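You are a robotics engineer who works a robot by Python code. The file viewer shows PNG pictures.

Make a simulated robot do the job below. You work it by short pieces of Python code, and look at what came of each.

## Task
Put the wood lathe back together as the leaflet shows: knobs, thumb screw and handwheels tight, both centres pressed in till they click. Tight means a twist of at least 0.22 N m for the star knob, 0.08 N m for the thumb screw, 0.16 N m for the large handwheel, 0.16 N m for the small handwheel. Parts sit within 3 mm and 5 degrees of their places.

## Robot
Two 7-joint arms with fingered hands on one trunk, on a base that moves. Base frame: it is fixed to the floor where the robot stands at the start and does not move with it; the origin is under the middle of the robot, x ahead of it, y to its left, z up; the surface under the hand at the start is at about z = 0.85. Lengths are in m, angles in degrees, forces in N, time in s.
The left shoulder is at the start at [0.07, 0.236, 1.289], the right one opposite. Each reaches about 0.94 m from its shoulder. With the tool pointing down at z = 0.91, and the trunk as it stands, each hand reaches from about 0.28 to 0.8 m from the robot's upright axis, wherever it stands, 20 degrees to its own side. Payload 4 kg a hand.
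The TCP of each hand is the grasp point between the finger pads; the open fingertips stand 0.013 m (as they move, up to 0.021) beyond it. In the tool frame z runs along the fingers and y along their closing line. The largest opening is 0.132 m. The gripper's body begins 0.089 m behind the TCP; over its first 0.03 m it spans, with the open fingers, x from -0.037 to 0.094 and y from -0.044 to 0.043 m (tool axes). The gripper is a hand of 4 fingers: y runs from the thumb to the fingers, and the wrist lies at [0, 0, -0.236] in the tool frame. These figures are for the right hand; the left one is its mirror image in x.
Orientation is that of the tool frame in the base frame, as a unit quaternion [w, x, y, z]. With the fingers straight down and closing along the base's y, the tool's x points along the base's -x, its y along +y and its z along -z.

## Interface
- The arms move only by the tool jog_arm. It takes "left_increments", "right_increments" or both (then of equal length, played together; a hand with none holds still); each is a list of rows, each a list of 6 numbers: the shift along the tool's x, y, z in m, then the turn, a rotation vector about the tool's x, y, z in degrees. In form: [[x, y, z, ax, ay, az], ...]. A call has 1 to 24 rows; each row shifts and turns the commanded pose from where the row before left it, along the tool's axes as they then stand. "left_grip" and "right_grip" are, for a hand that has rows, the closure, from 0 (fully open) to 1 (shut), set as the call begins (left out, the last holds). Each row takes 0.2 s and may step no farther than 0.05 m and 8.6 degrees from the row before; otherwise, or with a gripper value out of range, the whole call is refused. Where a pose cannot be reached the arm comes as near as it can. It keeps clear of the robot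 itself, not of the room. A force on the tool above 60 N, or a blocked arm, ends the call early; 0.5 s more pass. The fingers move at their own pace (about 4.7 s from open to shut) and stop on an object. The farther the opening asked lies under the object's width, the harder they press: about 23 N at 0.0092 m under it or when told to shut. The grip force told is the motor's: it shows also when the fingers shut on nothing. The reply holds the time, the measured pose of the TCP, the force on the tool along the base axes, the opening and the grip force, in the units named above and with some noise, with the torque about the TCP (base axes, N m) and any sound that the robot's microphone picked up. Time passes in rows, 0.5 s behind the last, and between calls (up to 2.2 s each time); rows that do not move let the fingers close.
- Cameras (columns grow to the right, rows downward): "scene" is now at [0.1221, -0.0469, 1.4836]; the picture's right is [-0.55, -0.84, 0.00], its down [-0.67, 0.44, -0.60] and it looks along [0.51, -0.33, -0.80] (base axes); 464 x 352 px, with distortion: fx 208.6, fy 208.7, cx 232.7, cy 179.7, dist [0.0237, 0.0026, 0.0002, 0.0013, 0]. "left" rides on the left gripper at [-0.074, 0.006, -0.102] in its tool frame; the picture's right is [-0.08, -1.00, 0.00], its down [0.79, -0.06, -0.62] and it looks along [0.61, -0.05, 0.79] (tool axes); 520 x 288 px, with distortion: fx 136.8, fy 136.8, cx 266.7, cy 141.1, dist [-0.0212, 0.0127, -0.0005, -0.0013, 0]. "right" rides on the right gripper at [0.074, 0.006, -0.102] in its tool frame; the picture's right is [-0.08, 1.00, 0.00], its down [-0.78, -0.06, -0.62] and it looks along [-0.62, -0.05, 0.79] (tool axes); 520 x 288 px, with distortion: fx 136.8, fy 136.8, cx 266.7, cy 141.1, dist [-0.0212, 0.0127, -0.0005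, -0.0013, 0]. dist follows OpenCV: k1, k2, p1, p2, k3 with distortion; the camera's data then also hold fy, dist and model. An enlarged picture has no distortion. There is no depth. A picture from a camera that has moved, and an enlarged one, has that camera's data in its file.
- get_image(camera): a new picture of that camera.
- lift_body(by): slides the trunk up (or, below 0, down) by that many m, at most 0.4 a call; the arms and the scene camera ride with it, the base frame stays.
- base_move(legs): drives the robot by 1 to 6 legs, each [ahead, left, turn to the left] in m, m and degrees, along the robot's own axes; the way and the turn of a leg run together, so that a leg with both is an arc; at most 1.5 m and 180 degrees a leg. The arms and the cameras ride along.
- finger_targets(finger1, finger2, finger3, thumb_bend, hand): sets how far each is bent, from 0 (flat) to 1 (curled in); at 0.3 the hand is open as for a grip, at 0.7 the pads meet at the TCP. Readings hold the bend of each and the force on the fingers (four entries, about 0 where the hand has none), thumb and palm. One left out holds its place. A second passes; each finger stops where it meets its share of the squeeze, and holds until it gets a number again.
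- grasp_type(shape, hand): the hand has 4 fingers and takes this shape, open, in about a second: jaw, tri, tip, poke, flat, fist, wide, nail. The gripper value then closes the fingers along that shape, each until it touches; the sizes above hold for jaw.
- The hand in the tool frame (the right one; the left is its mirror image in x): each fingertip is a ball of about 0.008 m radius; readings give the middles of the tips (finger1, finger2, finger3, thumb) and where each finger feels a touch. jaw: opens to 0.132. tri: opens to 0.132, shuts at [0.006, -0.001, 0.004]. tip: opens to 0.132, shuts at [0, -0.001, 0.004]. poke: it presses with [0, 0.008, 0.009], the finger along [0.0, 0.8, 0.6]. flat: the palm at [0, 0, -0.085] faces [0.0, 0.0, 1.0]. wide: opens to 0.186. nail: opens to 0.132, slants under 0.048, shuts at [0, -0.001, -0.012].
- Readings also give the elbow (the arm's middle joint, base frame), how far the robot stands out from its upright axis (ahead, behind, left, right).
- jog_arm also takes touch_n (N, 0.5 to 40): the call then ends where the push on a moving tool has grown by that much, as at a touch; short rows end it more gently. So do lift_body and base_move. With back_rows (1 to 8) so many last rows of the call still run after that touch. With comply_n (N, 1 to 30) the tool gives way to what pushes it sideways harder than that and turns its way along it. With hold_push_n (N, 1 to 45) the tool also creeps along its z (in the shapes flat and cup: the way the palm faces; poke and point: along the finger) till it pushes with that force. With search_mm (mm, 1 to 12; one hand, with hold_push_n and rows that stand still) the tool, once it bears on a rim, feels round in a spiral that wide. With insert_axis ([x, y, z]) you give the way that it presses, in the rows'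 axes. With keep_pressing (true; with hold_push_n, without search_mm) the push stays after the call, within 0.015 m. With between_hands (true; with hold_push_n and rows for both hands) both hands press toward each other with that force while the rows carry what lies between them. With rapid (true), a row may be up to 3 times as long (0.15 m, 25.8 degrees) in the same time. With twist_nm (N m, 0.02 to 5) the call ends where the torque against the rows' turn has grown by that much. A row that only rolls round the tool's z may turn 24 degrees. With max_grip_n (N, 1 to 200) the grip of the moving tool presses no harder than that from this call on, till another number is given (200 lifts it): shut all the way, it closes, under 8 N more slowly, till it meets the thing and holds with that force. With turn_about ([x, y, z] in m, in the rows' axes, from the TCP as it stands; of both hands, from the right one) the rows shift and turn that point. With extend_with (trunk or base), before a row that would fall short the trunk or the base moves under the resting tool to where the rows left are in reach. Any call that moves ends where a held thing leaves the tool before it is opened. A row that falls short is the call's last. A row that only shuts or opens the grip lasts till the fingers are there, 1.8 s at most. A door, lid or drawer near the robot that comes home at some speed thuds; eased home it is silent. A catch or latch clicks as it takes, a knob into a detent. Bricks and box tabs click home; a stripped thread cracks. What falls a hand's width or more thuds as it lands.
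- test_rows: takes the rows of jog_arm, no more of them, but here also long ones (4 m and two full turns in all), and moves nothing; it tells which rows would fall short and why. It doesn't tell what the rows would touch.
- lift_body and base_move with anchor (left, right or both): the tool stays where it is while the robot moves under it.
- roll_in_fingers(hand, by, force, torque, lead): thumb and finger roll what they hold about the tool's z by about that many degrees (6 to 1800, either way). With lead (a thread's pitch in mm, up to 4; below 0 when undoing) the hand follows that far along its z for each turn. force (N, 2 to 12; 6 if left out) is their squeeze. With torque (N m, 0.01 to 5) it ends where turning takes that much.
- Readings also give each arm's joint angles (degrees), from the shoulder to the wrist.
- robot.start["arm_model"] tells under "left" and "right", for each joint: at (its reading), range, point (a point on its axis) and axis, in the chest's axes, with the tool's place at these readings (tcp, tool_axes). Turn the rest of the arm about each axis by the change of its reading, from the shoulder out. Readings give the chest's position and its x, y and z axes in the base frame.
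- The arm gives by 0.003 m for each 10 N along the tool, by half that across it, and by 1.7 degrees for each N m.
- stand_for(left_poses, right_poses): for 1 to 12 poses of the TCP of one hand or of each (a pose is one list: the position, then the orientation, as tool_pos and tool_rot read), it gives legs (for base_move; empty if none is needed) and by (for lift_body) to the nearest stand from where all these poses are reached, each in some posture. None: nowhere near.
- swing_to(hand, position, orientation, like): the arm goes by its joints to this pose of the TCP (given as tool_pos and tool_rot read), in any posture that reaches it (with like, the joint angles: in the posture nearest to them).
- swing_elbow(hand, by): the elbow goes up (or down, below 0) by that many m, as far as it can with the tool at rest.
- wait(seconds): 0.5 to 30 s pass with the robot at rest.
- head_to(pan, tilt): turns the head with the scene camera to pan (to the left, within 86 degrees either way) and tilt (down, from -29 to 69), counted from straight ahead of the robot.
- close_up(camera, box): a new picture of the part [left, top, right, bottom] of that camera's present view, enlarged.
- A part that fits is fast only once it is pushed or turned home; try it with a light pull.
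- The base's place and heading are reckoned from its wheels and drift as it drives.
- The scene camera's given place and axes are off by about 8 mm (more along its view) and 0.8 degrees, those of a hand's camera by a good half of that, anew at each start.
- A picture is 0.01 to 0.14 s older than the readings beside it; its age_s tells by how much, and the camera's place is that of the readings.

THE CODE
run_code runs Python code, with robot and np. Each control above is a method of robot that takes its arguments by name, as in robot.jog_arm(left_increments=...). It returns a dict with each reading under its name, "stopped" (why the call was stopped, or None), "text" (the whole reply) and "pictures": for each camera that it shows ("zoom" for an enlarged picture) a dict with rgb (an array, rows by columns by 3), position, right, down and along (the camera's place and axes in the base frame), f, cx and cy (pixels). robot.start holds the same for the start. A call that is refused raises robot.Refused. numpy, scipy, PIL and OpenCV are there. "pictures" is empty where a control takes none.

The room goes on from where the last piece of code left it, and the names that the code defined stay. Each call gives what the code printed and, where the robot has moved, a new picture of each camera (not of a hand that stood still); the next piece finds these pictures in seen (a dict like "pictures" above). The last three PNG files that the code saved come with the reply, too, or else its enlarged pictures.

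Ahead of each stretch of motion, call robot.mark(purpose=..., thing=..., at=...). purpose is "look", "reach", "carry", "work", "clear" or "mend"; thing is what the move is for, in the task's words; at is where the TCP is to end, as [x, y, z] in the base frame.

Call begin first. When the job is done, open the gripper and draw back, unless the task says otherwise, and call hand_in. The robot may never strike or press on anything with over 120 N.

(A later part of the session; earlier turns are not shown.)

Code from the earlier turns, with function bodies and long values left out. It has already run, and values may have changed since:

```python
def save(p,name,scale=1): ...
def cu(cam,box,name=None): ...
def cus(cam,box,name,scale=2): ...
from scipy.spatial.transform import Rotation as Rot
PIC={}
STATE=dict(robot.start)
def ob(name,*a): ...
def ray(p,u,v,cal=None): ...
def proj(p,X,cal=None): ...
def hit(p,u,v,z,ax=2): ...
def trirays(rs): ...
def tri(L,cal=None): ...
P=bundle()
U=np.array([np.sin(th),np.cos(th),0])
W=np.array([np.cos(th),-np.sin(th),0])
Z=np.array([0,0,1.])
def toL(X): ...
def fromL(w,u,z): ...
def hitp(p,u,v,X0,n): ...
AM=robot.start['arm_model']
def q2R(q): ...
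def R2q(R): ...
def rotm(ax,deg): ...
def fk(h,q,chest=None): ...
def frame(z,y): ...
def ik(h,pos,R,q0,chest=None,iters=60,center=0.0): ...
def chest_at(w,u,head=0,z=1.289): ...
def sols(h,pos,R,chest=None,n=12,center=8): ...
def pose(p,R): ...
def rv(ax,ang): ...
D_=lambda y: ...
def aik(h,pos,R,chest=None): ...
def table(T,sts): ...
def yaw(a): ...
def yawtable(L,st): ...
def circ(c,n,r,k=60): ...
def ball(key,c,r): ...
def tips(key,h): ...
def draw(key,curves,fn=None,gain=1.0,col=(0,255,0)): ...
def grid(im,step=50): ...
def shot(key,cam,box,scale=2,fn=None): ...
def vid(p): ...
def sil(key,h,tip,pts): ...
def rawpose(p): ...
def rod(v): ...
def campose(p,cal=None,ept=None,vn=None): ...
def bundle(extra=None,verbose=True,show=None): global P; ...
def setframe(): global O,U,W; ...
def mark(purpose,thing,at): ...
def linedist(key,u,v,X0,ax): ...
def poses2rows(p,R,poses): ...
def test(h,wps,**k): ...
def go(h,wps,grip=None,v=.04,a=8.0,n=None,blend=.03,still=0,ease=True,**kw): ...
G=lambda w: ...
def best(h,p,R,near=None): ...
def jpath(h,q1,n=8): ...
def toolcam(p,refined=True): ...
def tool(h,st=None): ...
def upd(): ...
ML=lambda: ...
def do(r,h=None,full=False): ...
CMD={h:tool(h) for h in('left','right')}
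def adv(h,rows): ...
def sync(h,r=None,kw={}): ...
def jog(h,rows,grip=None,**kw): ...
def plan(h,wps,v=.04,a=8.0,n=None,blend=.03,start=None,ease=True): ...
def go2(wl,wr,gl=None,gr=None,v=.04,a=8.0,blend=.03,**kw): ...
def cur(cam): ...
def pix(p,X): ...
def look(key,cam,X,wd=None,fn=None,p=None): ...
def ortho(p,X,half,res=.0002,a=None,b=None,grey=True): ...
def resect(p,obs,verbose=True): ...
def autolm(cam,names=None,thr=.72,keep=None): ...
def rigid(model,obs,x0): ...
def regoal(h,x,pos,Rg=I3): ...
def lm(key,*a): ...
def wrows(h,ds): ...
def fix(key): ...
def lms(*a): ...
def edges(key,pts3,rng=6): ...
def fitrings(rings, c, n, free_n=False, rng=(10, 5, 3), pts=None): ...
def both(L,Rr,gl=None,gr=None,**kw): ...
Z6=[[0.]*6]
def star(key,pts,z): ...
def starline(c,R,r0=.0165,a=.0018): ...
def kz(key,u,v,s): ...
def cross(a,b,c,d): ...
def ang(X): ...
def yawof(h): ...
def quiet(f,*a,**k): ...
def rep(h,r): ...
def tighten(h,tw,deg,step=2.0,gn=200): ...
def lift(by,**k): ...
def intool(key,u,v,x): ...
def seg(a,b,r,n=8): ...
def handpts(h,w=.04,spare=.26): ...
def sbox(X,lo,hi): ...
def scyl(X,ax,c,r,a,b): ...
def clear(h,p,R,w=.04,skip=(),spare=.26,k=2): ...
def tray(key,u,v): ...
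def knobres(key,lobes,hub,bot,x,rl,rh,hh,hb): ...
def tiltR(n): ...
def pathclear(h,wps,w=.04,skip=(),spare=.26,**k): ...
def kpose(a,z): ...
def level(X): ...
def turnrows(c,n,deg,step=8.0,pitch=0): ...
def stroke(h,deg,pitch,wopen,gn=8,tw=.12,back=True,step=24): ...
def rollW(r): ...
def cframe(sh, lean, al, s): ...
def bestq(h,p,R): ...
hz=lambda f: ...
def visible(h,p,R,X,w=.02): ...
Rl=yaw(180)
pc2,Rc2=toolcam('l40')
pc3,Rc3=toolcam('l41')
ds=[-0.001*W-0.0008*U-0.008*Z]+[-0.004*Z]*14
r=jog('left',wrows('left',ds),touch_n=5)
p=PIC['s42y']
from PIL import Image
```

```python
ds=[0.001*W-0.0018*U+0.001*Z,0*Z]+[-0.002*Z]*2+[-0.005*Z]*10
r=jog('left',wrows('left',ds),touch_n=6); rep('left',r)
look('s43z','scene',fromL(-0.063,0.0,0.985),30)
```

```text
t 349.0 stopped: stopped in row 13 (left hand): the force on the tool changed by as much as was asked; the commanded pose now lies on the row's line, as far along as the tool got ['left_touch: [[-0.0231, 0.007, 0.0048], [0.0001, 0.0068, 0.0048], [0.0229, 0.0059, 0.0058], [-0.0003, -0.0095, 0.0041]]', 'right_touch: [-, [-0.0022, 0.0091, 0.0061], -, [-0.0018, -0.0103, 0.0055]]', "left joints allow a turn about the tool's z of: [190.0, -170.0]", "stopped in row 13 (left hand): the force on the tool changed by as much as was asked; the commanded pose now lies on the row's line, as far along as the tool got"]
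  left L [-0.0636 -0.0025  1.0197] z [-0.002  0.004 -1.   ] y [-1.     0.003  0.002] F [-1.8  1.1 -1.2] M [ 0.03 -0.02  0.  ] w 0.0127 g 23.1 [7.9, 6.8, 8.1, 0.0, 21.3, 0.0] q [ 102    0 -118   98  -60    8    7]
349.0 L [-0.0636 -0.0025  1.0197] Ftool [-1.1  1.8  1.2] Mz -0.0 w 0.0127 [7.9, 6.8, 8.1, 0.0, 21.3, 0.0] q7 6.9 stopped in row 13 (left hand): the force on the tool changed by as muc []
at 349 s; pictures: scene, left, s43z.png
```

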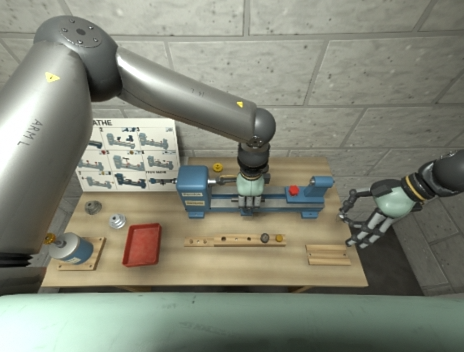

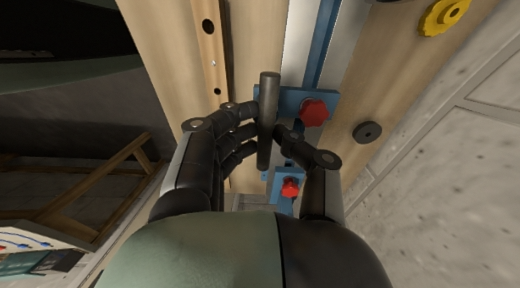

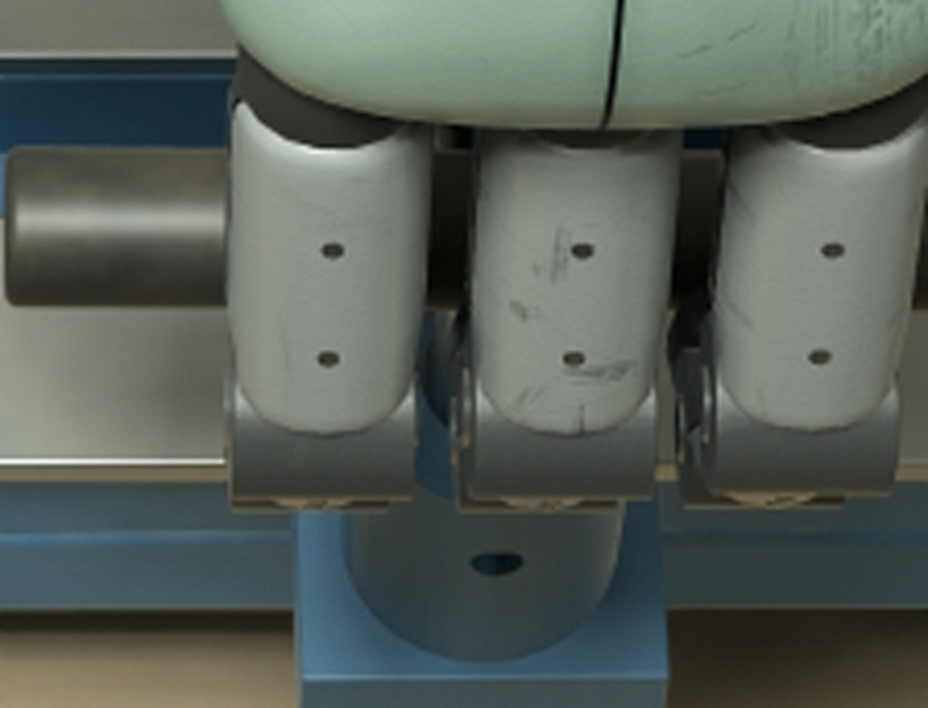

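```python
p0=CMD['left'][0]
TS=fromL(-0.1498,-0.1148,0.8955)
for ya in [150,180,210,240]:
    Rt=yaw(ya)
    print('yaw',ya, clear('left',TS,Rt,0.036,skip=('tscrew','rack')), bestq('left',TS,Rt))
    test('left',[(p0+0.035*Z,Rl),(fromL(-0.14,-0.09,1.02),Rt),(TS+0.05*Z,Rt),(TS,Rt)],v=0.05,a=8.5)
for rho in [-20,0,45,90,135,180]:
    print(rho,clear('left',fromL(-0.095,-0.0006,0.9685),rollW(rho),0.032,skip=('tscrew',)),clear('left',fromL(-0.13,-0.0006,0.9685),rollW(rho),0.032,skip=('tscrew',)),bestq('left',fromL(-0.095,-0.0006,0.9685),rollW(rho)))
```

```text
yaw 150 [(20, 'live'), (24, 'rest')] (9, [11, -13, -54, 85, 7, -102, -162])
8 rows: every row is in reach
left fingertips at the last pose, as now bent (base frame): [[0.381, -0.389, 0.89], [0.368, -0.408, 0.89], [0.355, -0.427, 0.89], [0.392, -0.425, 0.892]]
yaw 180 [(31, 'table'), (33, 'live')] (9, [11, -13, -55, 85, 9, -102, -133])
7 rows: every row is in reach
left fingertips at the last pose, as now bent (base frame): [[0.368, -0.391, 0.89], [0.366, -0.414, 0.89], [0.363, -0.437, 0.89], [0.395, -0.417, 0.892]]
yaw 210 [(19, 'live'), (31, 'table')] (9, [11, -13, -55, 85, 9, -102, -103])
8 rows: every row is in reach
left fingertips at the last pose, as now bent (base frame): [[0.357, -0.399, 0.89], [0.367, -0.42, 0.89], [0.376, -0.441, 0.89], [0.393, -0.408, 0.892]]
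yaw 240 [(3, 'live'), (31, 'table')] (9, [11, -13, -55, 85, 9, -102, -73])
12 rows: every row is in reach
left fingertips at the last pose, as now bent (base frame): [[0.352, -0.412, 0.89], [0.371, -0.425, 0.89], [0.389, -0.438, 0.89], [0.388, -0.401, 0.892]]
-20 [(10, 'banjo'), (10, 'socket')] [(18, 'rack'), (38, 'banjo')] (1, [-37, -22, -25, 92, 9, 33, 83])
0 [(11, 'socket'), (18, 'banjo')] [(37, 'live'), (41, 'socket')] (1, [-37, -22, -25, 92, 9, 33, 63])
45 [(2, 'banjo'), (7, 'socket')] [(23, 'live'), (35, 'banjo')] (1, [-37, -22, -25, 92, 9, 33, 18])
90 [(-1, 'banjo'), (2, 'socket')] [(22, 'rack'), (34, 'banjo')] (1, [-37, -22, -25, 92, 9, 33, -27])
135 [(2, 'banjo'), (6, 'socket')] [(35, 'banjo'), (37, 'rack')] (1, [-37, -22, -25, 92, 9, 33, -72])
180 [(9, 'live'), (10, 'socket')] [(11, 'live'), (18, 'table')] (1, [-37, -22, -25, 92, 9, 33, -117])
at 349 s; pictures: scene
```

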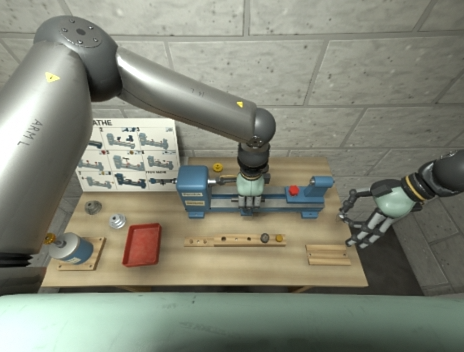

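```python
print(STATE['chest position'])
TH=fromL(-0.095,-0.0006,0.9685)
for z in [1.41,1.35,1.29]:
    ch=chest_at(-0.517,0.04,0,z)
    q,m,e=aik('left',TH,rollW(80),ch)
    print('z',z)
    for q5 in [-60,-30,0,20,40,60]:
        k=np.where(abs(q[:,4]-q5)<1)[0]
        for i in k[:3]: print('  ',int(m[i]),q[i].round(0),'elbow',toL(ch[0]+ch[1]@e[i]).round(2))
Rt=yaw(180)
for rho in [-20,20,60,90]:
  print('rho',rho)
  rows,_=plan('left',[(p0+0.035*Z,Rl),(TS+0.05*Z,Rt),(TS,Rt),(TS+0.06*Z,Rt),(fromL(-0.14,-0.0,0.9685),rollW(rho)),(TH,rollW(rho)),(TH,rollW(80)),(TH,rollW(175))],v=0.2,a=30,blend=0.001,ease=False)
  print(len(rows)); print(robot.test_rows(left_increments=[[float(x) for x in r] for r in rows])['text'])
```

```text
[0.0361, -0.2264, 1.4112]
z 1.41
   5 [-33. -17. -31.  91.  20.  31. -11.] elbow [-0.61  0.16  1.12]
   14 [-26.  -9. -44.  89.  40.  26.   1.] elbow [-0.58  0.2   1.09]
   21 [-16.  -2. -60.  86.  60.  18.  12.] elbow [-0.53  0.24  1.07]
z 1.35
   6 [-38. -17. -35. 103.  20.  24. -16.] elbow [-0.63  0.16  1.08]
   15 [-29.  -8. -48. 101.  40.  20.  -7.] elbow [-0.6   0.21  1.04]
   23 [-17.   0. -62.  99.  60.  13.   2.] elbow [-0.54  0.25  1.01]
z 1.29
   5 [-41. -18. -40. 113.  20.  18. -23.] elbow [-0.65  0.15  1.03]
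   15 [-31.  -8. -51. 111.  40.  14. -15.] elbow [-0.61  0.21  0.99]
   23 [-18.   0. -64. 109.  60.   8.  -8.] elbow [-0.54  0.25  0.95]
rho -20
12
left hand would fall short: row 3, 4, 5, 6, 7, 8, 9, 10, 11, 12 (row 3: joint 2, 5 at its end (1 is at the shoulder); short by 0.022 m and 22.0 degrees; another posture of the arm reaches the last pose; with extend_with the robot looks for a place from which the rows are in reach)
left fingertips at the last pose, as now bent (base frame): [[0.446, -0.321, 0.946], [0.447, -0.319, 0.969], [0.447, -0.317, 0.992], [0.447, -0.29, 0.966]]
rho 20
12
left hand would fall short: row 3, 4, 5, 6, 7, 8, 9, 10, 11, 12 (row 3: joint 2, 5 at its end (1 is at the shoulder); short by 0.016 m and 20.0 degrees; another posture of the arm reaches the last pose; with extend_with the robot looks for a place from which the rows are in reach)
left fingertips at the last pose, as now bent (base frame): [[0.446, -0.321, 0.946], [0.447, -0.319, 0.969], [0.447, -0.317, 0.992], [0.447, -0.29, 0.966]]
rho 60
11
left hand would fall short: row 3, 4, 5, 6, 7, 8, 9, 10 (row 3: joint 2, 5 at its end (1 is at the shoulder); short by 0.018 m and 25.0 degrees; another posture of the arm reaches the last pose; with extend_with the robot looks for a place from which the rows are in reach)
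left fingertips at the last pose, as now bent (base frame): [[0.447, -0.321, 0.946], [0.447, -0.319, 0.969], [0.447, -0.317, 0.992], [0.447, -0.29, 0.966]]
rho 90
12
left hand would fall short: row 3, 4, 5, 6, 7, 8, 9, 10 (row 3: joint 2, 5 at its end (1 is at the shoulder); short by 0.012 m and 21.0 degrees; another posture of the arm reaches the last pose; with extend_with the robot looks for a place from which the rows are in reach)
left fingertips at the last pose, as now bent (base frame): [[0.446, -0.321, 0.946], [0.447, -0.319, 0.969], [0.447, -0.316, 0.992], [0.447, -0.29, 0.966]]
at 349 s; pictures: scene
```

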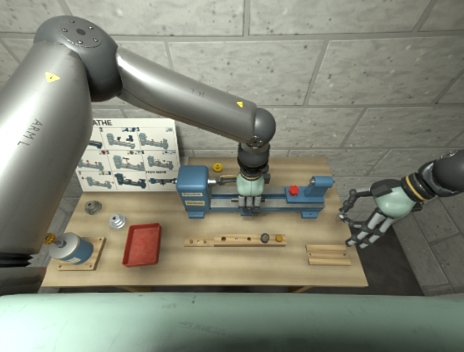

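```python
def jp(h,q0,q1,n=11,w=0.024,skip=()):
    q0=np.array(q0,float); q1=np.array(q1,float)
    for t in np.linspace(0,1,n):
        p,R,pts,_=fk(h,q0+(q1-q0)*t); print('  ',toL(p).round(3),(np.array([W,U,Z])@R[:,2]).round(2),'wrist',toL(pts[5]).round(2),'elbow',toL(pts[3]).round(2),clear(h,p,R,w,skip))
def near(h,p,R,qn,chest=None):
    q,m,e=aik(h,p,R,chest); i=np.argmin(np.linalg.norm((q-np.array(qn))*[1,1,1,1,1,1,.3],axis=1)); return q[i],m[i]
qa,ma=near('left',TS+0.08*Z,yaw(180),STATE['left_joint angles']); print(qa.round(),ma)
qb,mb=near('left',fromL(-0.15,0,1.0),rollW(0),[-16,-2,-60,86,60,18,94]); print(qb.round(),mb)
jp('left',qa,qb)
q0,_=near('left',p0+0.04*Z,yaw(180),STATE['left_joint angles'])
for ya in [300,315,330]: print(ya,clear('left',TS,yaw(ya),0.036,skip=('tscrew','rack')))
qc,mc=near('left',TS+0.1*Z,yaw(315),[11,-13,-55,85,9,-102,2]); print(qc.round(),mc)
jp('left',q0,qc)
```

```text
[  95.  -20. -118.   88.  -60.    6.   18.] 3.177618180394745
[-23.   1. -64.  95.  63.  21.  86.] 21.0
   [-0.148 -0.116  0.977] [ 0. -0. -1.] wrist [-0.15 -0.12  1.21] elbow [-0.12  0.13  1.43] [(53, 'rest'), (60, 'live')]
   [-0.268 -0.205  0.973] [-0.31 -0.28 -0.91] wrist [-0.19 -0.14  1.19] elbow [-0.12  0.14  1.36] [(101, 'table'), (115, 'tscrew')]
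   [-0.357 -0.284  1.023] [-0.54 -0.53 -0.65] wrist [-0.23 -0.16  1.18] elbow [-0.13  0.15  1.3 ] [(154, 'table'), (206, 'rack')]
   [-0.398 -0.345  1.103] [-0.6  -0.74 -0.31] wrist [-0.26 -0.17  1.18] elbow [-0.16  0.16  1.24] [(217, 'table'), (226, 'rest')]
   [-0.386 -0.379  1.186] [-0.5  -0.87  0.05] wrist [-0.27 -0.17  1.17] elbow [-0.2   0.18  1.19] [(235, 'rest'), (246, 'barrel')]
   [-0.329 -0.384  1.245] [-0.24 -0.91  0.34] wrist [-0.27 -0.17  1.17] elbow [-0.24  0.19  1.14] [(230, 'rest'), (242, 'live')]
   [-0.249 -0.357  1.263] [ 0.1  -0.86  0.5 ] wrist [-0.27 -0.15  1.15] elbow [-0.3  0.2  1.1] [(215, 'rest'), (221, 'live')]
   [-0.17  -0.3    1.235] [ 0.45 -0.73  0.51] wrist [-0.28 -0.13  1.12] elbow [-0.36  0.21  1.08] [(187, 'barrel'), (192, 'live')]
   [-0.118 -0.217  1.169] [ 0.75 -0.53  0.39] wrist [-0.3  -0.09  1.08] elbow [-0.43  0.23  1.07] [(143, 'barrel'), (143, 'rest')]
   [-0.109 -0.114  1.084] [ 0.94 -0.28  0.2 ] wrist [-0.33 -0.05  1.04] elbow [-0.5   0.24  1.07] [(40, 'rest'), (71, 'socket')]
   [-0.149 -0.001  1.001] [1. 0. 0.] wrist [-0.39 -0.    1.  ] elbow [-0.57  0.26  1.09] [(60, 'socket'), (64, 'rest')]
300 [(2, 'live'), (19, 'bed')]
315 [(1, 'bed'), (10, 'live')]
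330 [(-10, 'bed'), (12, 'tplate')]
[ 80. -14. -99.  85. -83.  -9. 144.] 1.0
   [-0.062 -0.003  1.061] [ 0. -0. -1.] wrist [-0.06 -0.    1.3 ] elbow [-0.1   0.25  1.49] [(32, 'rest'), (64, 'socket')]
   [-0.068 -0.015  1.052] [ 0.01  0.   -1.  ] wrist [-0.07 -0.02  1.29] elbow [-0.1   0.24  1.48] [(24, 'rest'), (55, 'socket')]
   [-0.074 -0.027  1.044] [ 0.01  0.   -1.  ] wrist [-0.08 -0.03  1.28] elbow [-0.1   0.24  1.46] [(13, 'rest'), (47, 'socket')]
   [-0.081 -0.039  1.036] [ 0.02  0.   -1.  ] wrist [-0.08 -0.04  1.27] elbow [-0.1   0.23  1.45] [(4, 'rest'), (40, 'socket')]
   [-0.088 -0.051  1.029] [ 0.02  0.   -1.  ] wrist [-0.09 -0.05  1.27] elbow [-0.1   0.22  1.43] [(1, 'rest'), (35, 'socket')]
   [-0.097 -0.062  1.022] [ 0.02  0.   -1.  ] wrist [-0.1  -0.06  1.26] elbow [-0.1   0.21  1.42] [(8, 'rest'), (37, 'socket')]
   [-0.106 -0.074  1.016] [ 0.02  0.   -1.  ] wrist [-0.11 -0.07  1.25] elbow [-0.1  0.2  1.4] [(21, 'rest'), (46, 'socket')]
   [-0.116 -0.085  1.01 ] [ 0.02  0.   -1.  ] wrist [-0.12 -0.08  1.25] elbow [-0.1   0.19  1.39] [(36, 'rest'), (60, 'socket')]
   [-0.126 -0.095  1.005] [ 0.01 -0.   -1.  ] wrist [-0.13 -0.1   1.24] elbow [-0.11  0.18  1.38] [(54, 'rest'), (56, 'barrel')]
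   [-0.137 -0.106  1.001] [ 0.01 -0.   -1.  ] wrist [-0.14 -0.11  1.24] elbow [-0.11  0.17  1.36] [(49, 'knob2'), (50, 'column')]
   [-0.149 -0.116  0.997] [ 0. -0. -1.] wrist [-0.15 -0.12  1.23] elbow [-0.12  0.16  1.35] [(42, 'knob2'), (53, 'column')]
at 349 s; pictures: none, as the robot has not moved
```

```python
import time
def relrows(start,poses):
    rows=[];p,R=start
    for (p2,R2) in poses:
        rows.append([float(x) for x in np.r_[R.T@(p2-p),np.degrees(Rot.from_matrix(R.T@R2).as_rotvec())]]); p,R=p2,R2
    return rows
def tr_(h,poses):
    return robot.test_rows(**{h+'_increments':relrows(CMD[h],poses)})['text'].split('\n')[0]
def pitchR(R,a): return rotm(U,-a)@R   # tool down -> +W
print((ML()@pitchR(yaw(180),90)).round(2))
pre=lambda ya:[(p0+0.035*Z,Rl),(TS+0.09*Z,yaw(ya)),(TS,yaw(ya)),(TS+0.06*Z,yaw(ya))]
post=[(fromL(-0.14,0,0.9685),rollW(-15)),(TH,rollW(-15)),(TH,rollW(80)),(TH,rollW(175))]
t0=time.time()
for ya in [150,180]:
  for via in [None,(-0.15,0,1.0,45),(-0.2,0.0,1.0,20),(-0.2,0.1,1.0,45),(-0.15,0.1,1.1,70),(-0.25,0,0.98,0),(-0.25,0.1,0.98,0)]:
    v=[] if via is None else [(fromL(*via[:3]),pitchR(yaw(150),via[3]))]
    print(ya,via,tr_('left',pre(ya)+v+post)[:150])
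print(time.time()-t0)
```

```text
[[ 0.  0.  1.]
 [-1.  0.  0.]
 [-0. -1.  0.]]
150 None left hand would fall short: row 5, 6, 7, 8 (row 5: joint 2, 5 at its end (1 is at the shoulder); short by 0.086 m and 76.0 degrees; another posture of
150 (-0.15, 0, 1.0, 45) left hand would fall short: row 5, 6, 7, 8, 9 (row 5: joint 2, 5 at its end (1 is at the shoulder); short by 0.033 m and 12.0 degrees; another posture
150 (-0.2, 0.0, 1.0, 20) left hand would fall short: row 6, 7, 8, 9 (row 6: joint 2 at its end (1 is at the shoulder); short by 0.062 m and 74.0 degrees; another posture of th
150 (-0.2, 0.1, 1.0, 45) left hand would fall short: row 5, 6, 7, 8, 9 (row 5: the arm would meet the robot's body; short by 0.079 m and 16.0 degrees; another posture of the a
150 (-0.15, 0.1, 1.1, 70) left hand would fall short: row 5, 6, 7, 8, 9 (row 5: joint 2, 5 at its end (1 is at the shoulder); short by 0.131 m and 36.0 degrees; another posture
150 (-0.25, 0, 0.98, 0) left hand would fall short: row 6, 7, 8, 9 (row 6: joint 2, 5 at its end (1 is at the shoulder); short by 0.086 m and 77.0 degrees; another posture of
150 (-0.25, 0.1, 0.98, 0) left hand would fall short: row 6, 7, 8, 9 (row 6: the arm would meet the robot's body; short by 0.114 m and 76.0 degrees; another posture of the arm 
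180 None left hand would fall short: row 5, 6, 7, 8 (row 5: joint 2, 5 at its end (1 is at the shoulder); short by 0.094 m and 92.0 degrees; another posture of
180 (-0.15, 0, 1.0, 45) left hand would fall short: row 5, 6, 7, 8, 9 (row 5: joint 2, 5 at its end (1 is at the shoulder); short by 0.039 m and 17.0 degrees; another posture
180 (-0.2, 0.0, 1.0, 20) left hand would fall short: row 6, 7, 8, 9 (row 6: joint 2, 5 at its end (1 is at the shoulder); short by 0.061 m and 74.0 degrees; another posture of
180 (-0.2, 0.1, 1.0, 45) left hand would fall short: row 5, 6, 7, 8, 9 (row 5: the arm would meet the robot's body; short by 0.079 m and 19.0 degrees; another posture of the a
180 (-0.15, 0.1, 1.1, 70) left hand would fall short: row 5, 6, 7, 8, 9 (row 5: joint 2, 5 at its end (1 is at the shoulder); short by 0.143 m and 43.0 degrees; another posture
180 (-0.25, 0, 0.98, 0) left hand would fall short: row 6, 7, 8, 9 (row 6: joint 2, 5 at its end (1 is at the shoulder); short by 0.086 m and 77.0 degrees; another posture of
180 (-0.25, 0.1, 0.98, 0) left hand would fall short: row 6, 7, 8, 9 (row 6: the arm would meet the robot's body; short by 0.114 m and 76.0 degrees; another posture of the arm 
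22.172434329986572
at 349 s; pictures: scene
```

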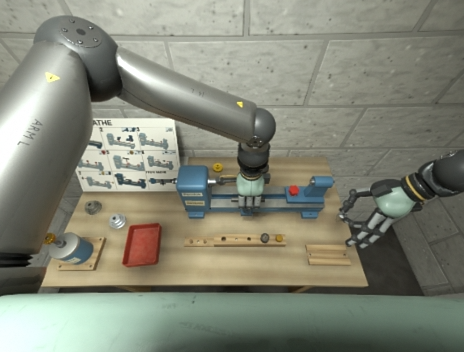

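```python
def fam(h,p,R,chest=None,step=8):
    q,m,e=aik(h,p,R,chest); k=np.where(q[:,1]<85)[0]; q,m=q[k],m[k]; i=np.argsort(-q[:,0]); last=None
    for j in i:
        if last is None or np.abs(q[j]-last)[:6].max()>step: print('  ',int(m[j]),q[j].round(0)); last=q[j]
print('over rest'); fam('left',p0+0.05*Z,yaw(180),step=12)
print('over TS'); fam('left',TS+0.1*Z,yaw(180),step=12)
```

```text
over rest
   0 [ 132.  -19. -147.  104.  -14.   26.   30.]
   7 [ 127.  -13. -140.  104.  -27.   24.   24.]
   15 [ 121.   -7. -132.  102.  -40.   21.   18.]
   20 [ 114.   -2. -123.  101.  -53.   17.   12.]
   18 [ 105.    2. -113.   99.  -66.   11.    7.]
   5 [  95.    5. -101.   97.  -79.    4.    2.]
over TS
   0 [ 105.  -23. -123.   92.  -51.   13.   25.]
   4 [  96.  -18. -114.   89.  -64.    6.   18.]
   7 [  85.  -15. -104.   86.  -77.   -4.   12.]
at 349 s; pictures: none, as the robot has not moved
```

```python
from scipy.optimize import least_squares
def jopt(h,q0,q1,n=10,wq=0.004,wr=0.12,mar=8,extra=None):
    q0=np.array(q0,float); q1=np.array(q1,float); lo,hi=np.array(AM[h]['range']).T
    lo=lo+mar; hi=hi-mar
    x0=np.clip(np.array([q0+(q1-q0)*t for t in np.linspace(0,1,n+2)[1:-1]]),lo+.01,hi-.01)
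    def res(x):
        Q=np.vstack([q0,x.reshape(n,7),q1]); T=[fk(h,q) for q in Q]; r=[]
        for i in range(n+1):
            r+=list(T[i+1][0]-T[i][0])+list(wr*(T[i+1][1]-T[i][1]).ravel()/1.41)+list(wq*0.3*(Q[i+1]-Q[i]))
        if extra: r+=[extra(t) for t in T[1:-1]]
        return np.array(r)
    s=least_squares(res,x0.ravel(),bounds=(np.tile(lo,n),np.tile(hi,n)),x_scale=20,max_nfev=25)
    return np.vstack([q0,s.x.reshape(n,7),q1])
def showQ(h,Q,w=0.024,skip=()):
    for q in Q:
        p,R,pts,_=fk(h,q); print(q.round().astype(int),toL(p).round(3),'z',(ML()@R[:,2]).round(2),'y',(ML()@R[:,1]).round(2),'wr',toL(pts[5]).round(2),'el',toL(pts[3]).round(2),clear(h,p,R,w,skip,k=1))
qa,_=near('left',TS+0.07*Z,yaw(180),[95,-20,-118,88,-60,6,18])
qb,_=near('left',fromL(-0.13,0,0.975),rollW(-15),[-16,-2,-60,86,60,18,109])
t0=time.time(); Q=jopt('left',qa,qb,n=8); print(time.time()-t0); showQ('left',Q)
```

```text
2.1714391708374023
[  94  -20 -119   87  -60    5   18] [-0.148 -0.116  0.967] z [ 0. -0. -1.] y [-1. -0. -0.] wr [-0.15 -0.12  1.2 ] el [-0.12  0.13  1.42] [(53, 'live')]
[  87   -3 -115   89  -49   12   23] [-0.145 -0.107  0.966] z [-0.26 -0.26 -0.93] y [-0.9  -0.28  0.33] wr [-0.08 -0.05  1.19] el [-0.1   0.23  1.38] [(18, 'rest')]
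[  78   13 -112   90  -36   19   29] [-0.143 -0.098  0.967] z [-0.38 -0.56 -0.73] y [-0.63 -0.42  0.65] wr [-0.05  0.03  1.14] el [-0.11  0.32  1.33] [(-3, 'rest')]
[  65   25 -107   91  -22   26   37] [-0.14  -0.088  0.968] z [-0.34 -0.82 -0.46] y [-0.26 -0.39  0.88] wr [-0.06  0.1   1.08] el [-0.15  0.39  1.26] [(-21, 'rest')]
[  49   32 -100   90   -6   31   47] [-0.137 -0.077  0.969] z [-0.16 -0.97 -0.18] y [ 0.1  -0.2   0.98] wr [-0.1   0.15  1.01] el [-0.21  0.44  1.2 ] [(-2, 'rest')]
[ 31  34 -92  90  11  34  59] [-0.134 -0.064  0.971] z [ 0.11 -0.99  0.06] y [0.38 0.1  0.92] wr [-0.16  0.17  0.96] el [-0.28  0.45  1.15] [(9, 'live')]
[ 14  31 -83  89  27  34  73] [-0.132 -0.05   0.973] z [ 0.43 -0.88  0.21] y [0.53 0.43 0.73] wr [-0.23  0.16  0.92] el [-0.36  0.43  1.11] [(-7, 'rest')]
[  0  24 -75  88  42  31  85] [-0.13  -0.034  0.975] z [ 0.72 -0.65  0.26] y [0.52 0.74 0.43] wr [-0.3   0.12  0.91] el [-0.44  0.39  1.08] [(1, 'rest')]
[-12  13 -68  88  53  27  96] [-0.129 -0.018  0.976] z [ 0.92 -0.33  0.18] y [0.33 0.94 0.08] wr [-0.35  0.06  0.93] el [-0.5   0.32  1.07] [(26, 'rest')]
[-20   0 -63  89  63  21 106] [-0.129 -0.001  0.976] z [1. 0. 0.] y [ 0.    0.97 -0.26] wr [-0.36 -0.    0.98] el [-0.55  0.25  1.08] [(34, 'rack')]
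at 349 s; pictures: none, as the robot has not moved
```

```python
def fr(z,y):
    z=np.array(z,float)@ML(); z/=np.linalg.norm(z); y=np.array(y,float)@ML(); y-=z*(y@z); y/=np.linalg.norm(y); return np.c_[np.cross(y,z),y,z]
cands={
 'A':[(fromL(-0.19,-0.10,0.99),fr([-.2,-.7,-.65],[-.5,-.4,.75])),(fromL(-0.2,-0.07,1.01),fr([.1,-1,-.05],[.38,0,.92])),(fromL(-0.16,-0.03,1.0),fr([.72,-.68,.12],[.55,.7,.45]))],
 'B':[(fromL(-0.18,-0.09,0.99),fr([0,-.8,-.6],[-.4,-.4,.8])),(fromL(-0.16,-0.04,1.0),fr([.6,-.8,0],[.5,.4,.75]))],
 'C':[(fromL(-0.18,-0.07,0.995),fr([0.1,-.95,-.25],[.2,-.2,.95]))],
}
for k,v in cands.items():
    print(k,tr_('left',pre(180)+v+post)[:250])
```

```text
A every row is in reach
B every row is in reach
C every row is in reach
at 349 s; pictures: scene
```

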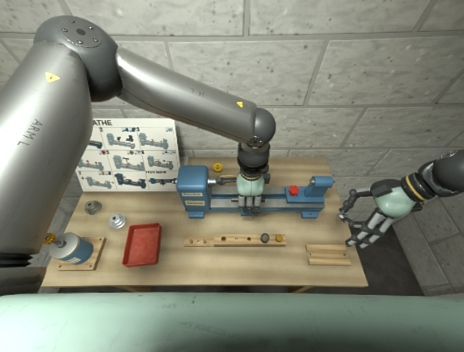

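```python
mark('clear','tool rest',p0+0.035*Z)
r=do(robot.grasp_type(shape='tip',hand='left'),'left')
mark('reach','thumb screw',TS)
wps=[(p0+0.03*Z,Rl),(fromL(-0.14,-0.08,1.04),Rl),(TS+0.09*Z,Rl),(TS+0.04*Z,Rl)]
pathclear('left',wps,0.11); pathclear('left',wps,0.06); test('left',wps,v=0.03)
```

```text
t 349.9 stopped: None ['right_touch: [-, [-0.0018, 0.0089, 0.0056], -, [-0.002, -0.0094, 0.0055]]']
  left L [-0.0618 -0.0022  1.02  ] z [ 0.     0.001 -1.   ] y [-1.     0.001 -0.   ] F [-0.2  0.2  0.4] M [-0.02 -0.    0.01] w 0.1316 g 0.0 [0.1, 0.1, 0.1, 0.1, 0.0, 0.1] q [ 102    0 -118   98  -60    8    7]
least clearance (12, 'rest') row 4 of 8
least clearance (12, 'rest') row 3 of 8
10 rows: every row is in reach
left fingertips at the last pose, as now bent (base frame): [[0.281, -0.382, 0.943], [0.307, -0.408, 0.929], [0.283, -0.429, 0.94], [0.446, -0.422, 0.929]]
at 350 s; pictures: scene, left
```

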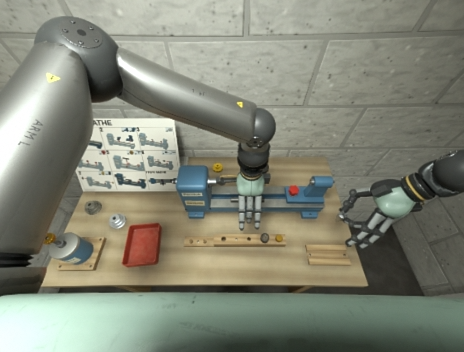

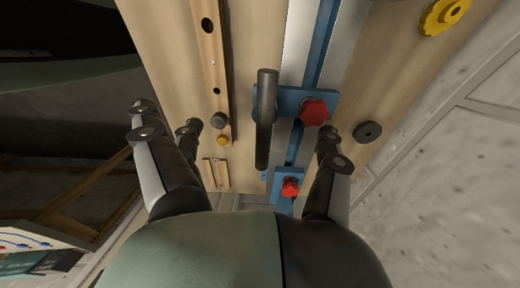

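```python
wps=[(p0+0.036*Z,Rl),(fromL(-0.14,-0.085,1.05),Rl),(TS+0.09*Z,Rl),(TS+0.03*Z,Rl)]
r=go('left',wps,grip=G(0.036),n=14,still=2)
look('l44a','left',P['thumbtop'],88)
look('s44a','scene',fromL(-0.1,-0.05,0.95),78)
print(proj('l44a',P['thumbtop']),proj('l44a',P['livetip']),proj('l44a',P['rackRF']),proj('l44a',P['rackRB']))
```

```text
t 353.4 stopped: None ['left_mean force: [0.26, -0.13, 0.0]', 'right_mean force: [0.25, 0.19, -0.54]', 'right_touch: [-, [-0.0019, 0.0094, 0.0058], -, [-0.0018, -0.0102, 0.0047]]', "left joints allow a turn about the tool's z of: [190.0, -170.0]"]
  left L [-0.1504 -0.1164  0.925 ] z [ 0.007 -0.006 -1.   ] y [-1.     0.002 -0.007] F [0.3 0.1 0. ] M [-0.    0.01 -0.01] w 0.0356 g 0.1 [0.0, 0.1, 0.0, 0.0, 0.0, 0.0] q [  84  -18 -116   83  -65   -4   12]
[530.5472 295.8696] [ 570.9595 -189.2092] [360.6374 419.1922] [673.6842 437.4462]
at 353 s; pictures: scene, left, l44a.png, s44a.png
```

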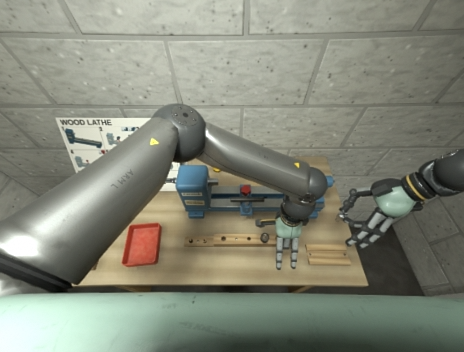

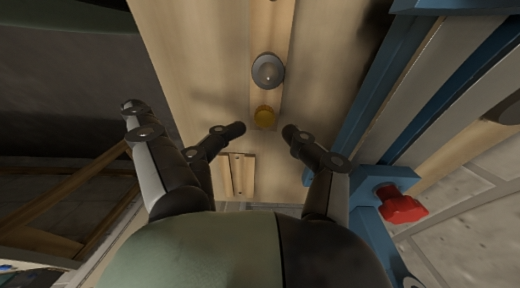

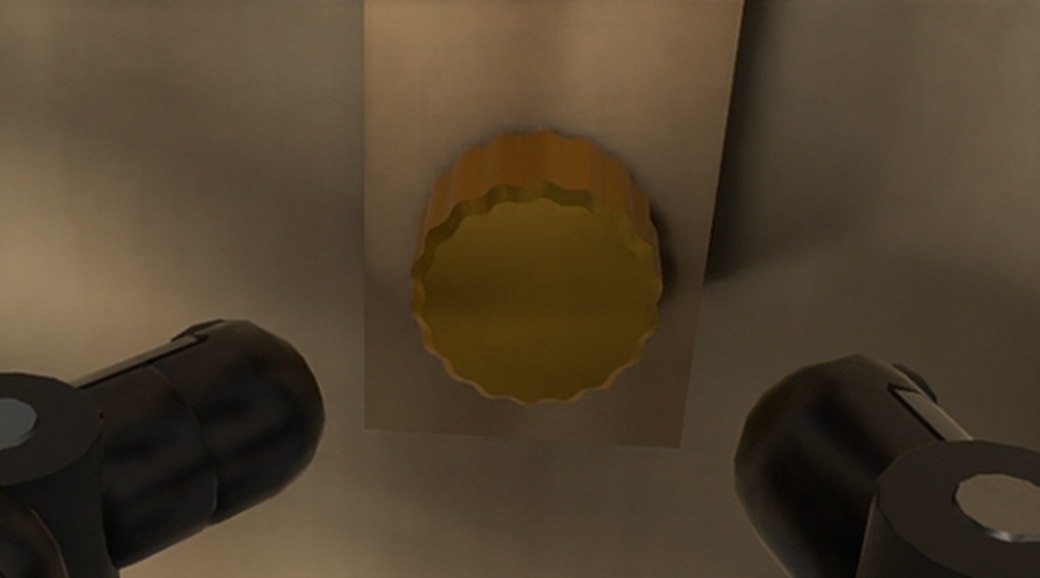

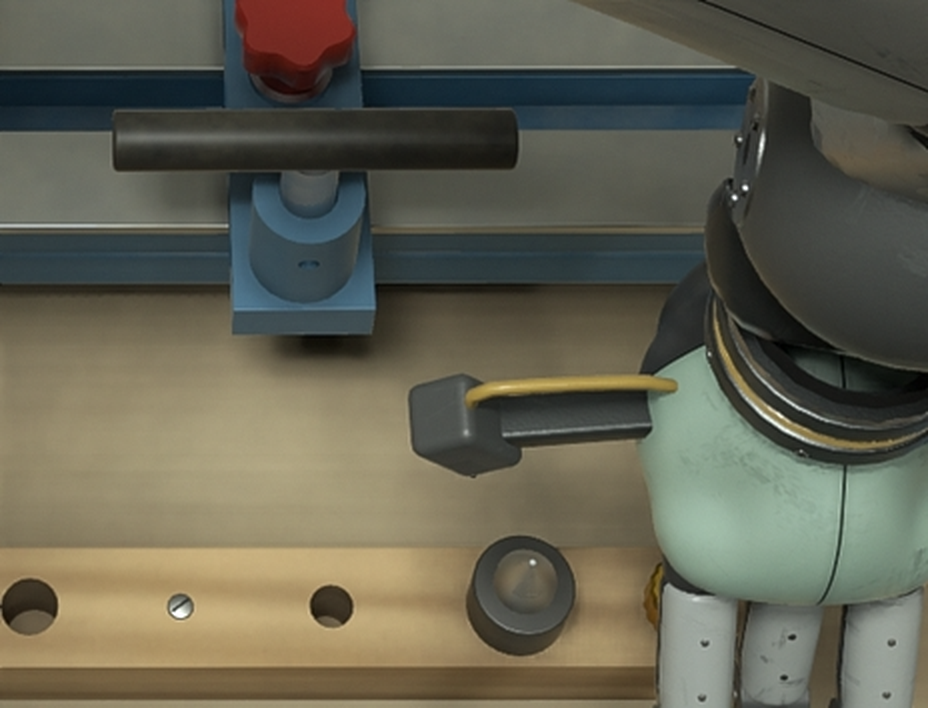

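```python
look('l44b','left',P['livetip'],88)
lm('l44a','rackRF',364.5,428,'rackRB',681,447.5,'thumbtop',537,301)
c=hit('l44a',537,301,0.8968); print(toL(c))
draw('l44a',[circ(c,Z,0.0108),circ(c-0.001*Z,Z,0.012),circ(c-0.011*Z,Z,0.012)],gain=1.8)
tips('l44a','left'); print(toL(toolcam('l44a')[0])); print(proj('l44b',P['livetip']))
```

```text
left resect [-0.5 -0.6  0.3] [ 0.09 -0.04 -0.01] res [0.2 0.3 0.3]
[-0.1498 -0.1149  0.8968]
[-0.151  -0.116   0.9242]
[530.9763 307.5469]
at 353 s; pictures: l44b.png, l44a.png
```

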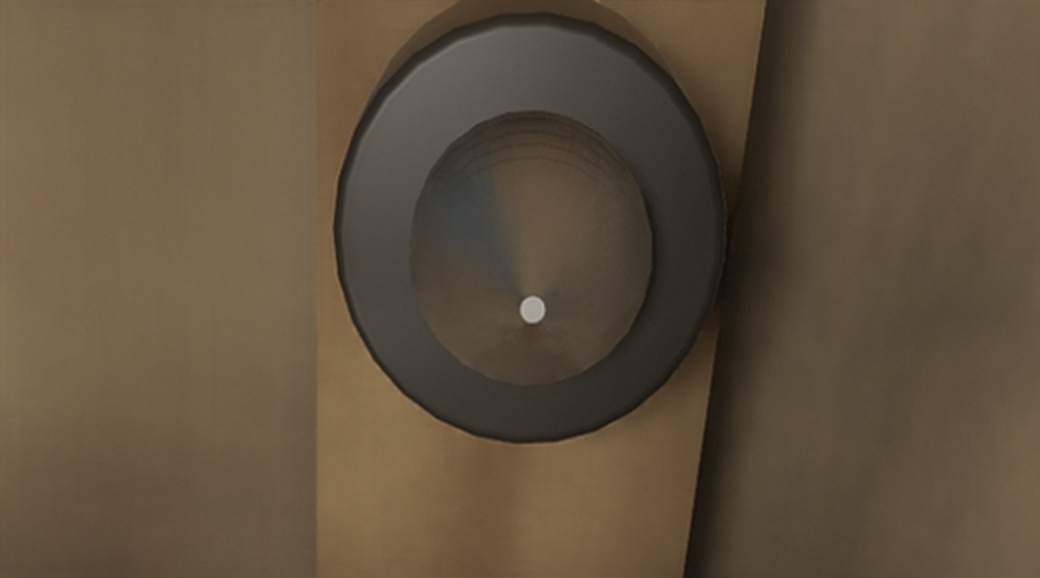

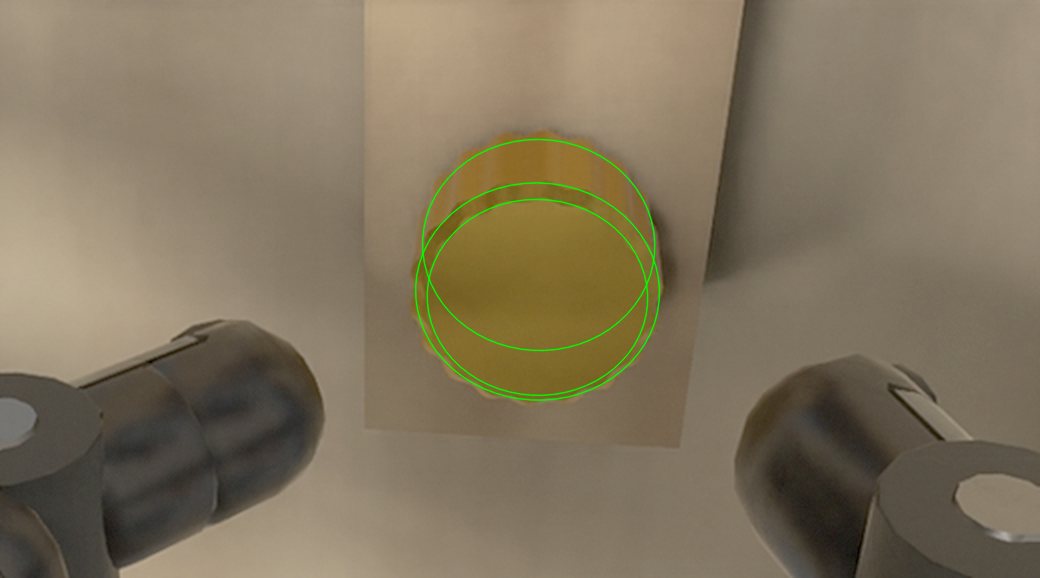

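```python
draw('l44a',tips('l44a','left'),gain=2.5)
```

```text
at 353 s; pictures: l44a.png
```

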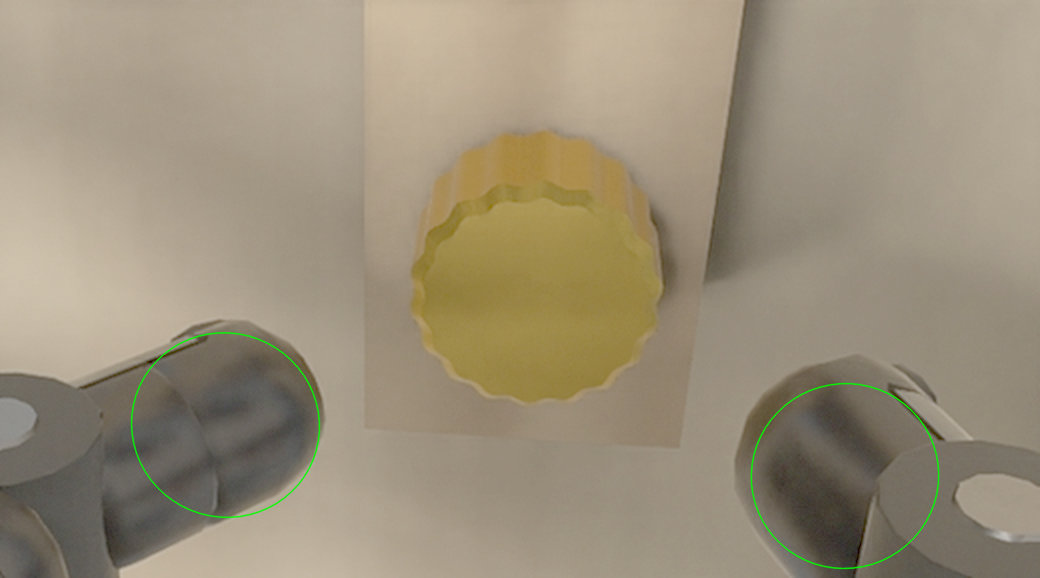

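```python
fix('l44a')
TS=fromL(-0.1505,-0.1153,0.8975)
r=go('left',[(TS+0.012*Z,Rl),(TS,Rl)],grip=G(0.031),n=5,blend=0.01,touch_n=3); rep('left',r)
look('l45a','left',P['thumbtop'],88)
print(proj('l45a',P['thumbtop']))
```

```text
left fixed at [-0.151  -0.116   0.9242]
t 355.1 stopped: None ['right_touch: [-, [-0.0017, 0.0083, 0.0057], -, [-0.0017, -0.0102, 0.0051]]', "left joints allow a turn about the tool's z of: [180.0, -170.0]"]
  left L [-0.1484 -0.1155  0.898 ] z [-0.005 -0.001 -1.   ] y [-1.     0.001  0.005] F [-0.1 -0.5  0.1] M [ 0.   -0.02 -0.01] w 0.0316 g 0.1 [0.0, 0.0, 0.1, 0.0, 0.1, 0.0] q [  77  -17 -115   78  -66   -7    6]
355.1 L [-0.1484 -0.1155  0.898 ] Ftool [ 0.5  0.1 -0.1] Mz 0.01 w 0.0316 [0.0, 0.0, 0.1, 0.0, 0.1, 0.0] q7 6.2  []
[525.8793 298.9764]
at 355 s; pictures: scene, left, l45a.png
```

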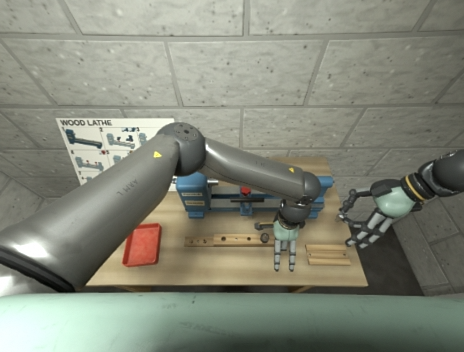

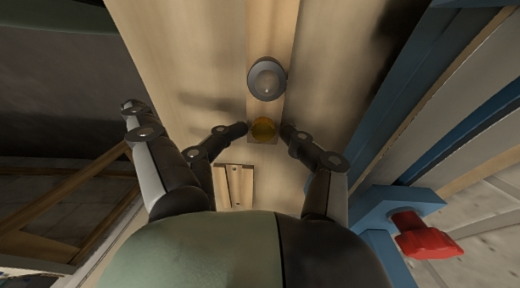

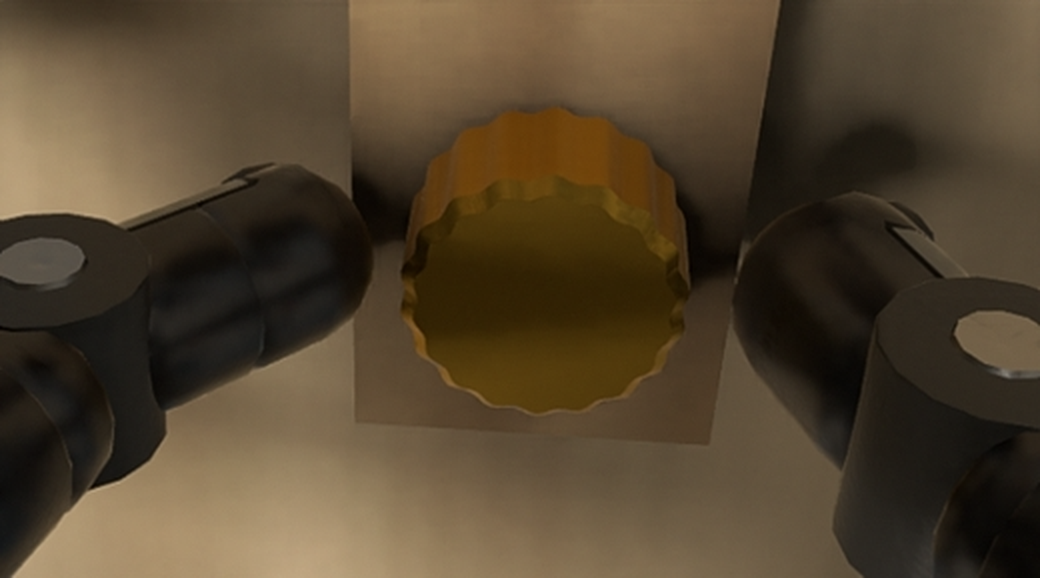

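```python
lm('l45a','rackRF',356,421,'rackRB',710,444,'thumbtop',546,303)
fix('l45a')
d=fromL(-0.1503,-0.1152,0.897)-CMD['left'][0]; print(ML()@d)
r=jog('left',wrows('left',[d])+Z6*4,grip=1,max_grip_n=12); rep('left',r)
look('l46a','left',P['thumbtop'],88)
```

```text
left resect [-1.5 -0.5  0.2] [ 0.08 -0.06 -0.01] res [0.1 0.3 0.4]
left fixed at [-0.1501 -0.1152  0.8975]
[-0.0002 -0.     -0.0005]
t 357.1 stopped: None ['left_mean force: [-2.12, 0.13, -0.24]', 'left_touch: [-, [-0.0006, 0.0149, 0.0089], -, [0.0003, -0.0114, 0.0028]]', 'right_mean force: [-0.14, -0.28, -0.59]', 'right_touch: [-, [-0.0021, 0.0088, 0.0064], -, [-0.0014, -0.01, 0.0051]]', "left joints allow a turn about the tool's z of: [180.0, -170.0]"]
  left L [-0.1488 -0.1155  0.8973] z [-0.003 -0.002 -1.   ] y [-1.     0.001  0.003] F [-1.8  1.2 -0.1] M [-0.01  0.01  0.03] w 0.0212 g 12.2 [0.0, 12.1, 0.0, 0.0, 9.5, 0.0] q [  77  -17 -115   78  -66   -7    6]
357.1 L [-0.1488 -0.1155  0.8973] Ftool [-1.2  1.8  0.1] Mz -0.03 w 0.0212 [0.0, 12.1, 0.0, 0.0, 9.5, 0.0] q7 6.2  []
at 357 s; pictures: scene, left, l46a.png
```

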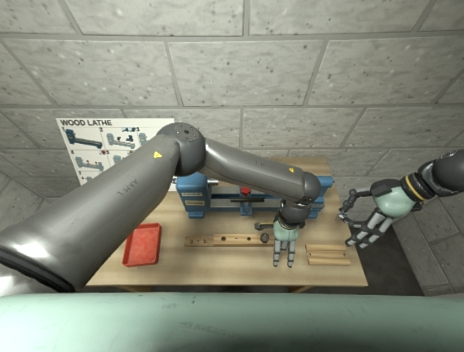

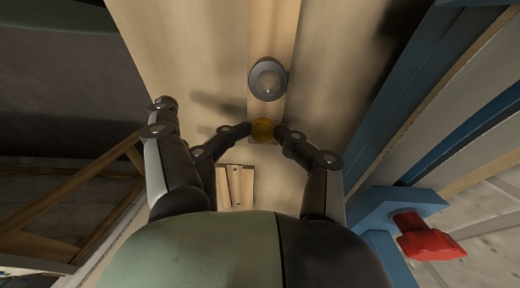

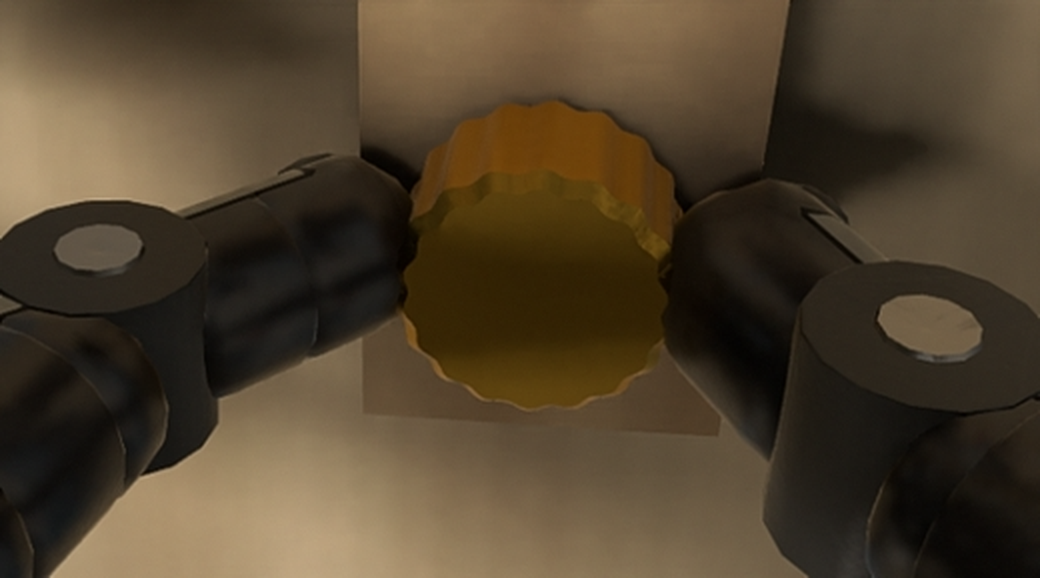

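```python
TH=fromL(-0.10,-0.0006,0.9685)
mark('carry','thumb screw',TH)
p1=CMD['left'][0]
r=go('left',[(p1+0.05*Z,Rl)],n=6); rep('left',r)
BX=None
look('l47a','left',CMD['left'][0],88)
look('r47a','right',CMD['left'][0],88)
shot('r47','right',[0,0,520,288])
```

```text
t 358.6 stopped: None ['left_touch: [-, [0.0002, 0.0129, 0.0056], -, [0.0009, -0.0111, 0.0032]]', 'right_touch: [-, [-0.0019, 0.0096, 0.0056], -, [-0.0023, -0.0098, 0.0057]]', "left joints allow a turn about the tool's z of: [190.0, -160.0]"]
  left L [-0.1506 -0.1153  0.9479] z [-0.     0.002 -1.   ] y [-1.    -0.006  0.   ] F [ 0.  -0.1  0. ] M [-0.01  0.04 -0.02] w 0.0213 g 12.8 [0.1, 10.8, 0.0, 0.1, 11.0, 0.0] q [  82  -16 -110   83  -71   -6   10]
358.6 L [-0.1506 -0.1153  0.9479] Ftool [ 0.1 -0.  -0. ] Mz 0.02 w 0.0213 [0.1, 10.8, 0.0, 0.1, 11.0, 0.0] q7 10.5  []
at 359 s; pictures: scene, left, l47a.png, r47a.png, r47.png
```

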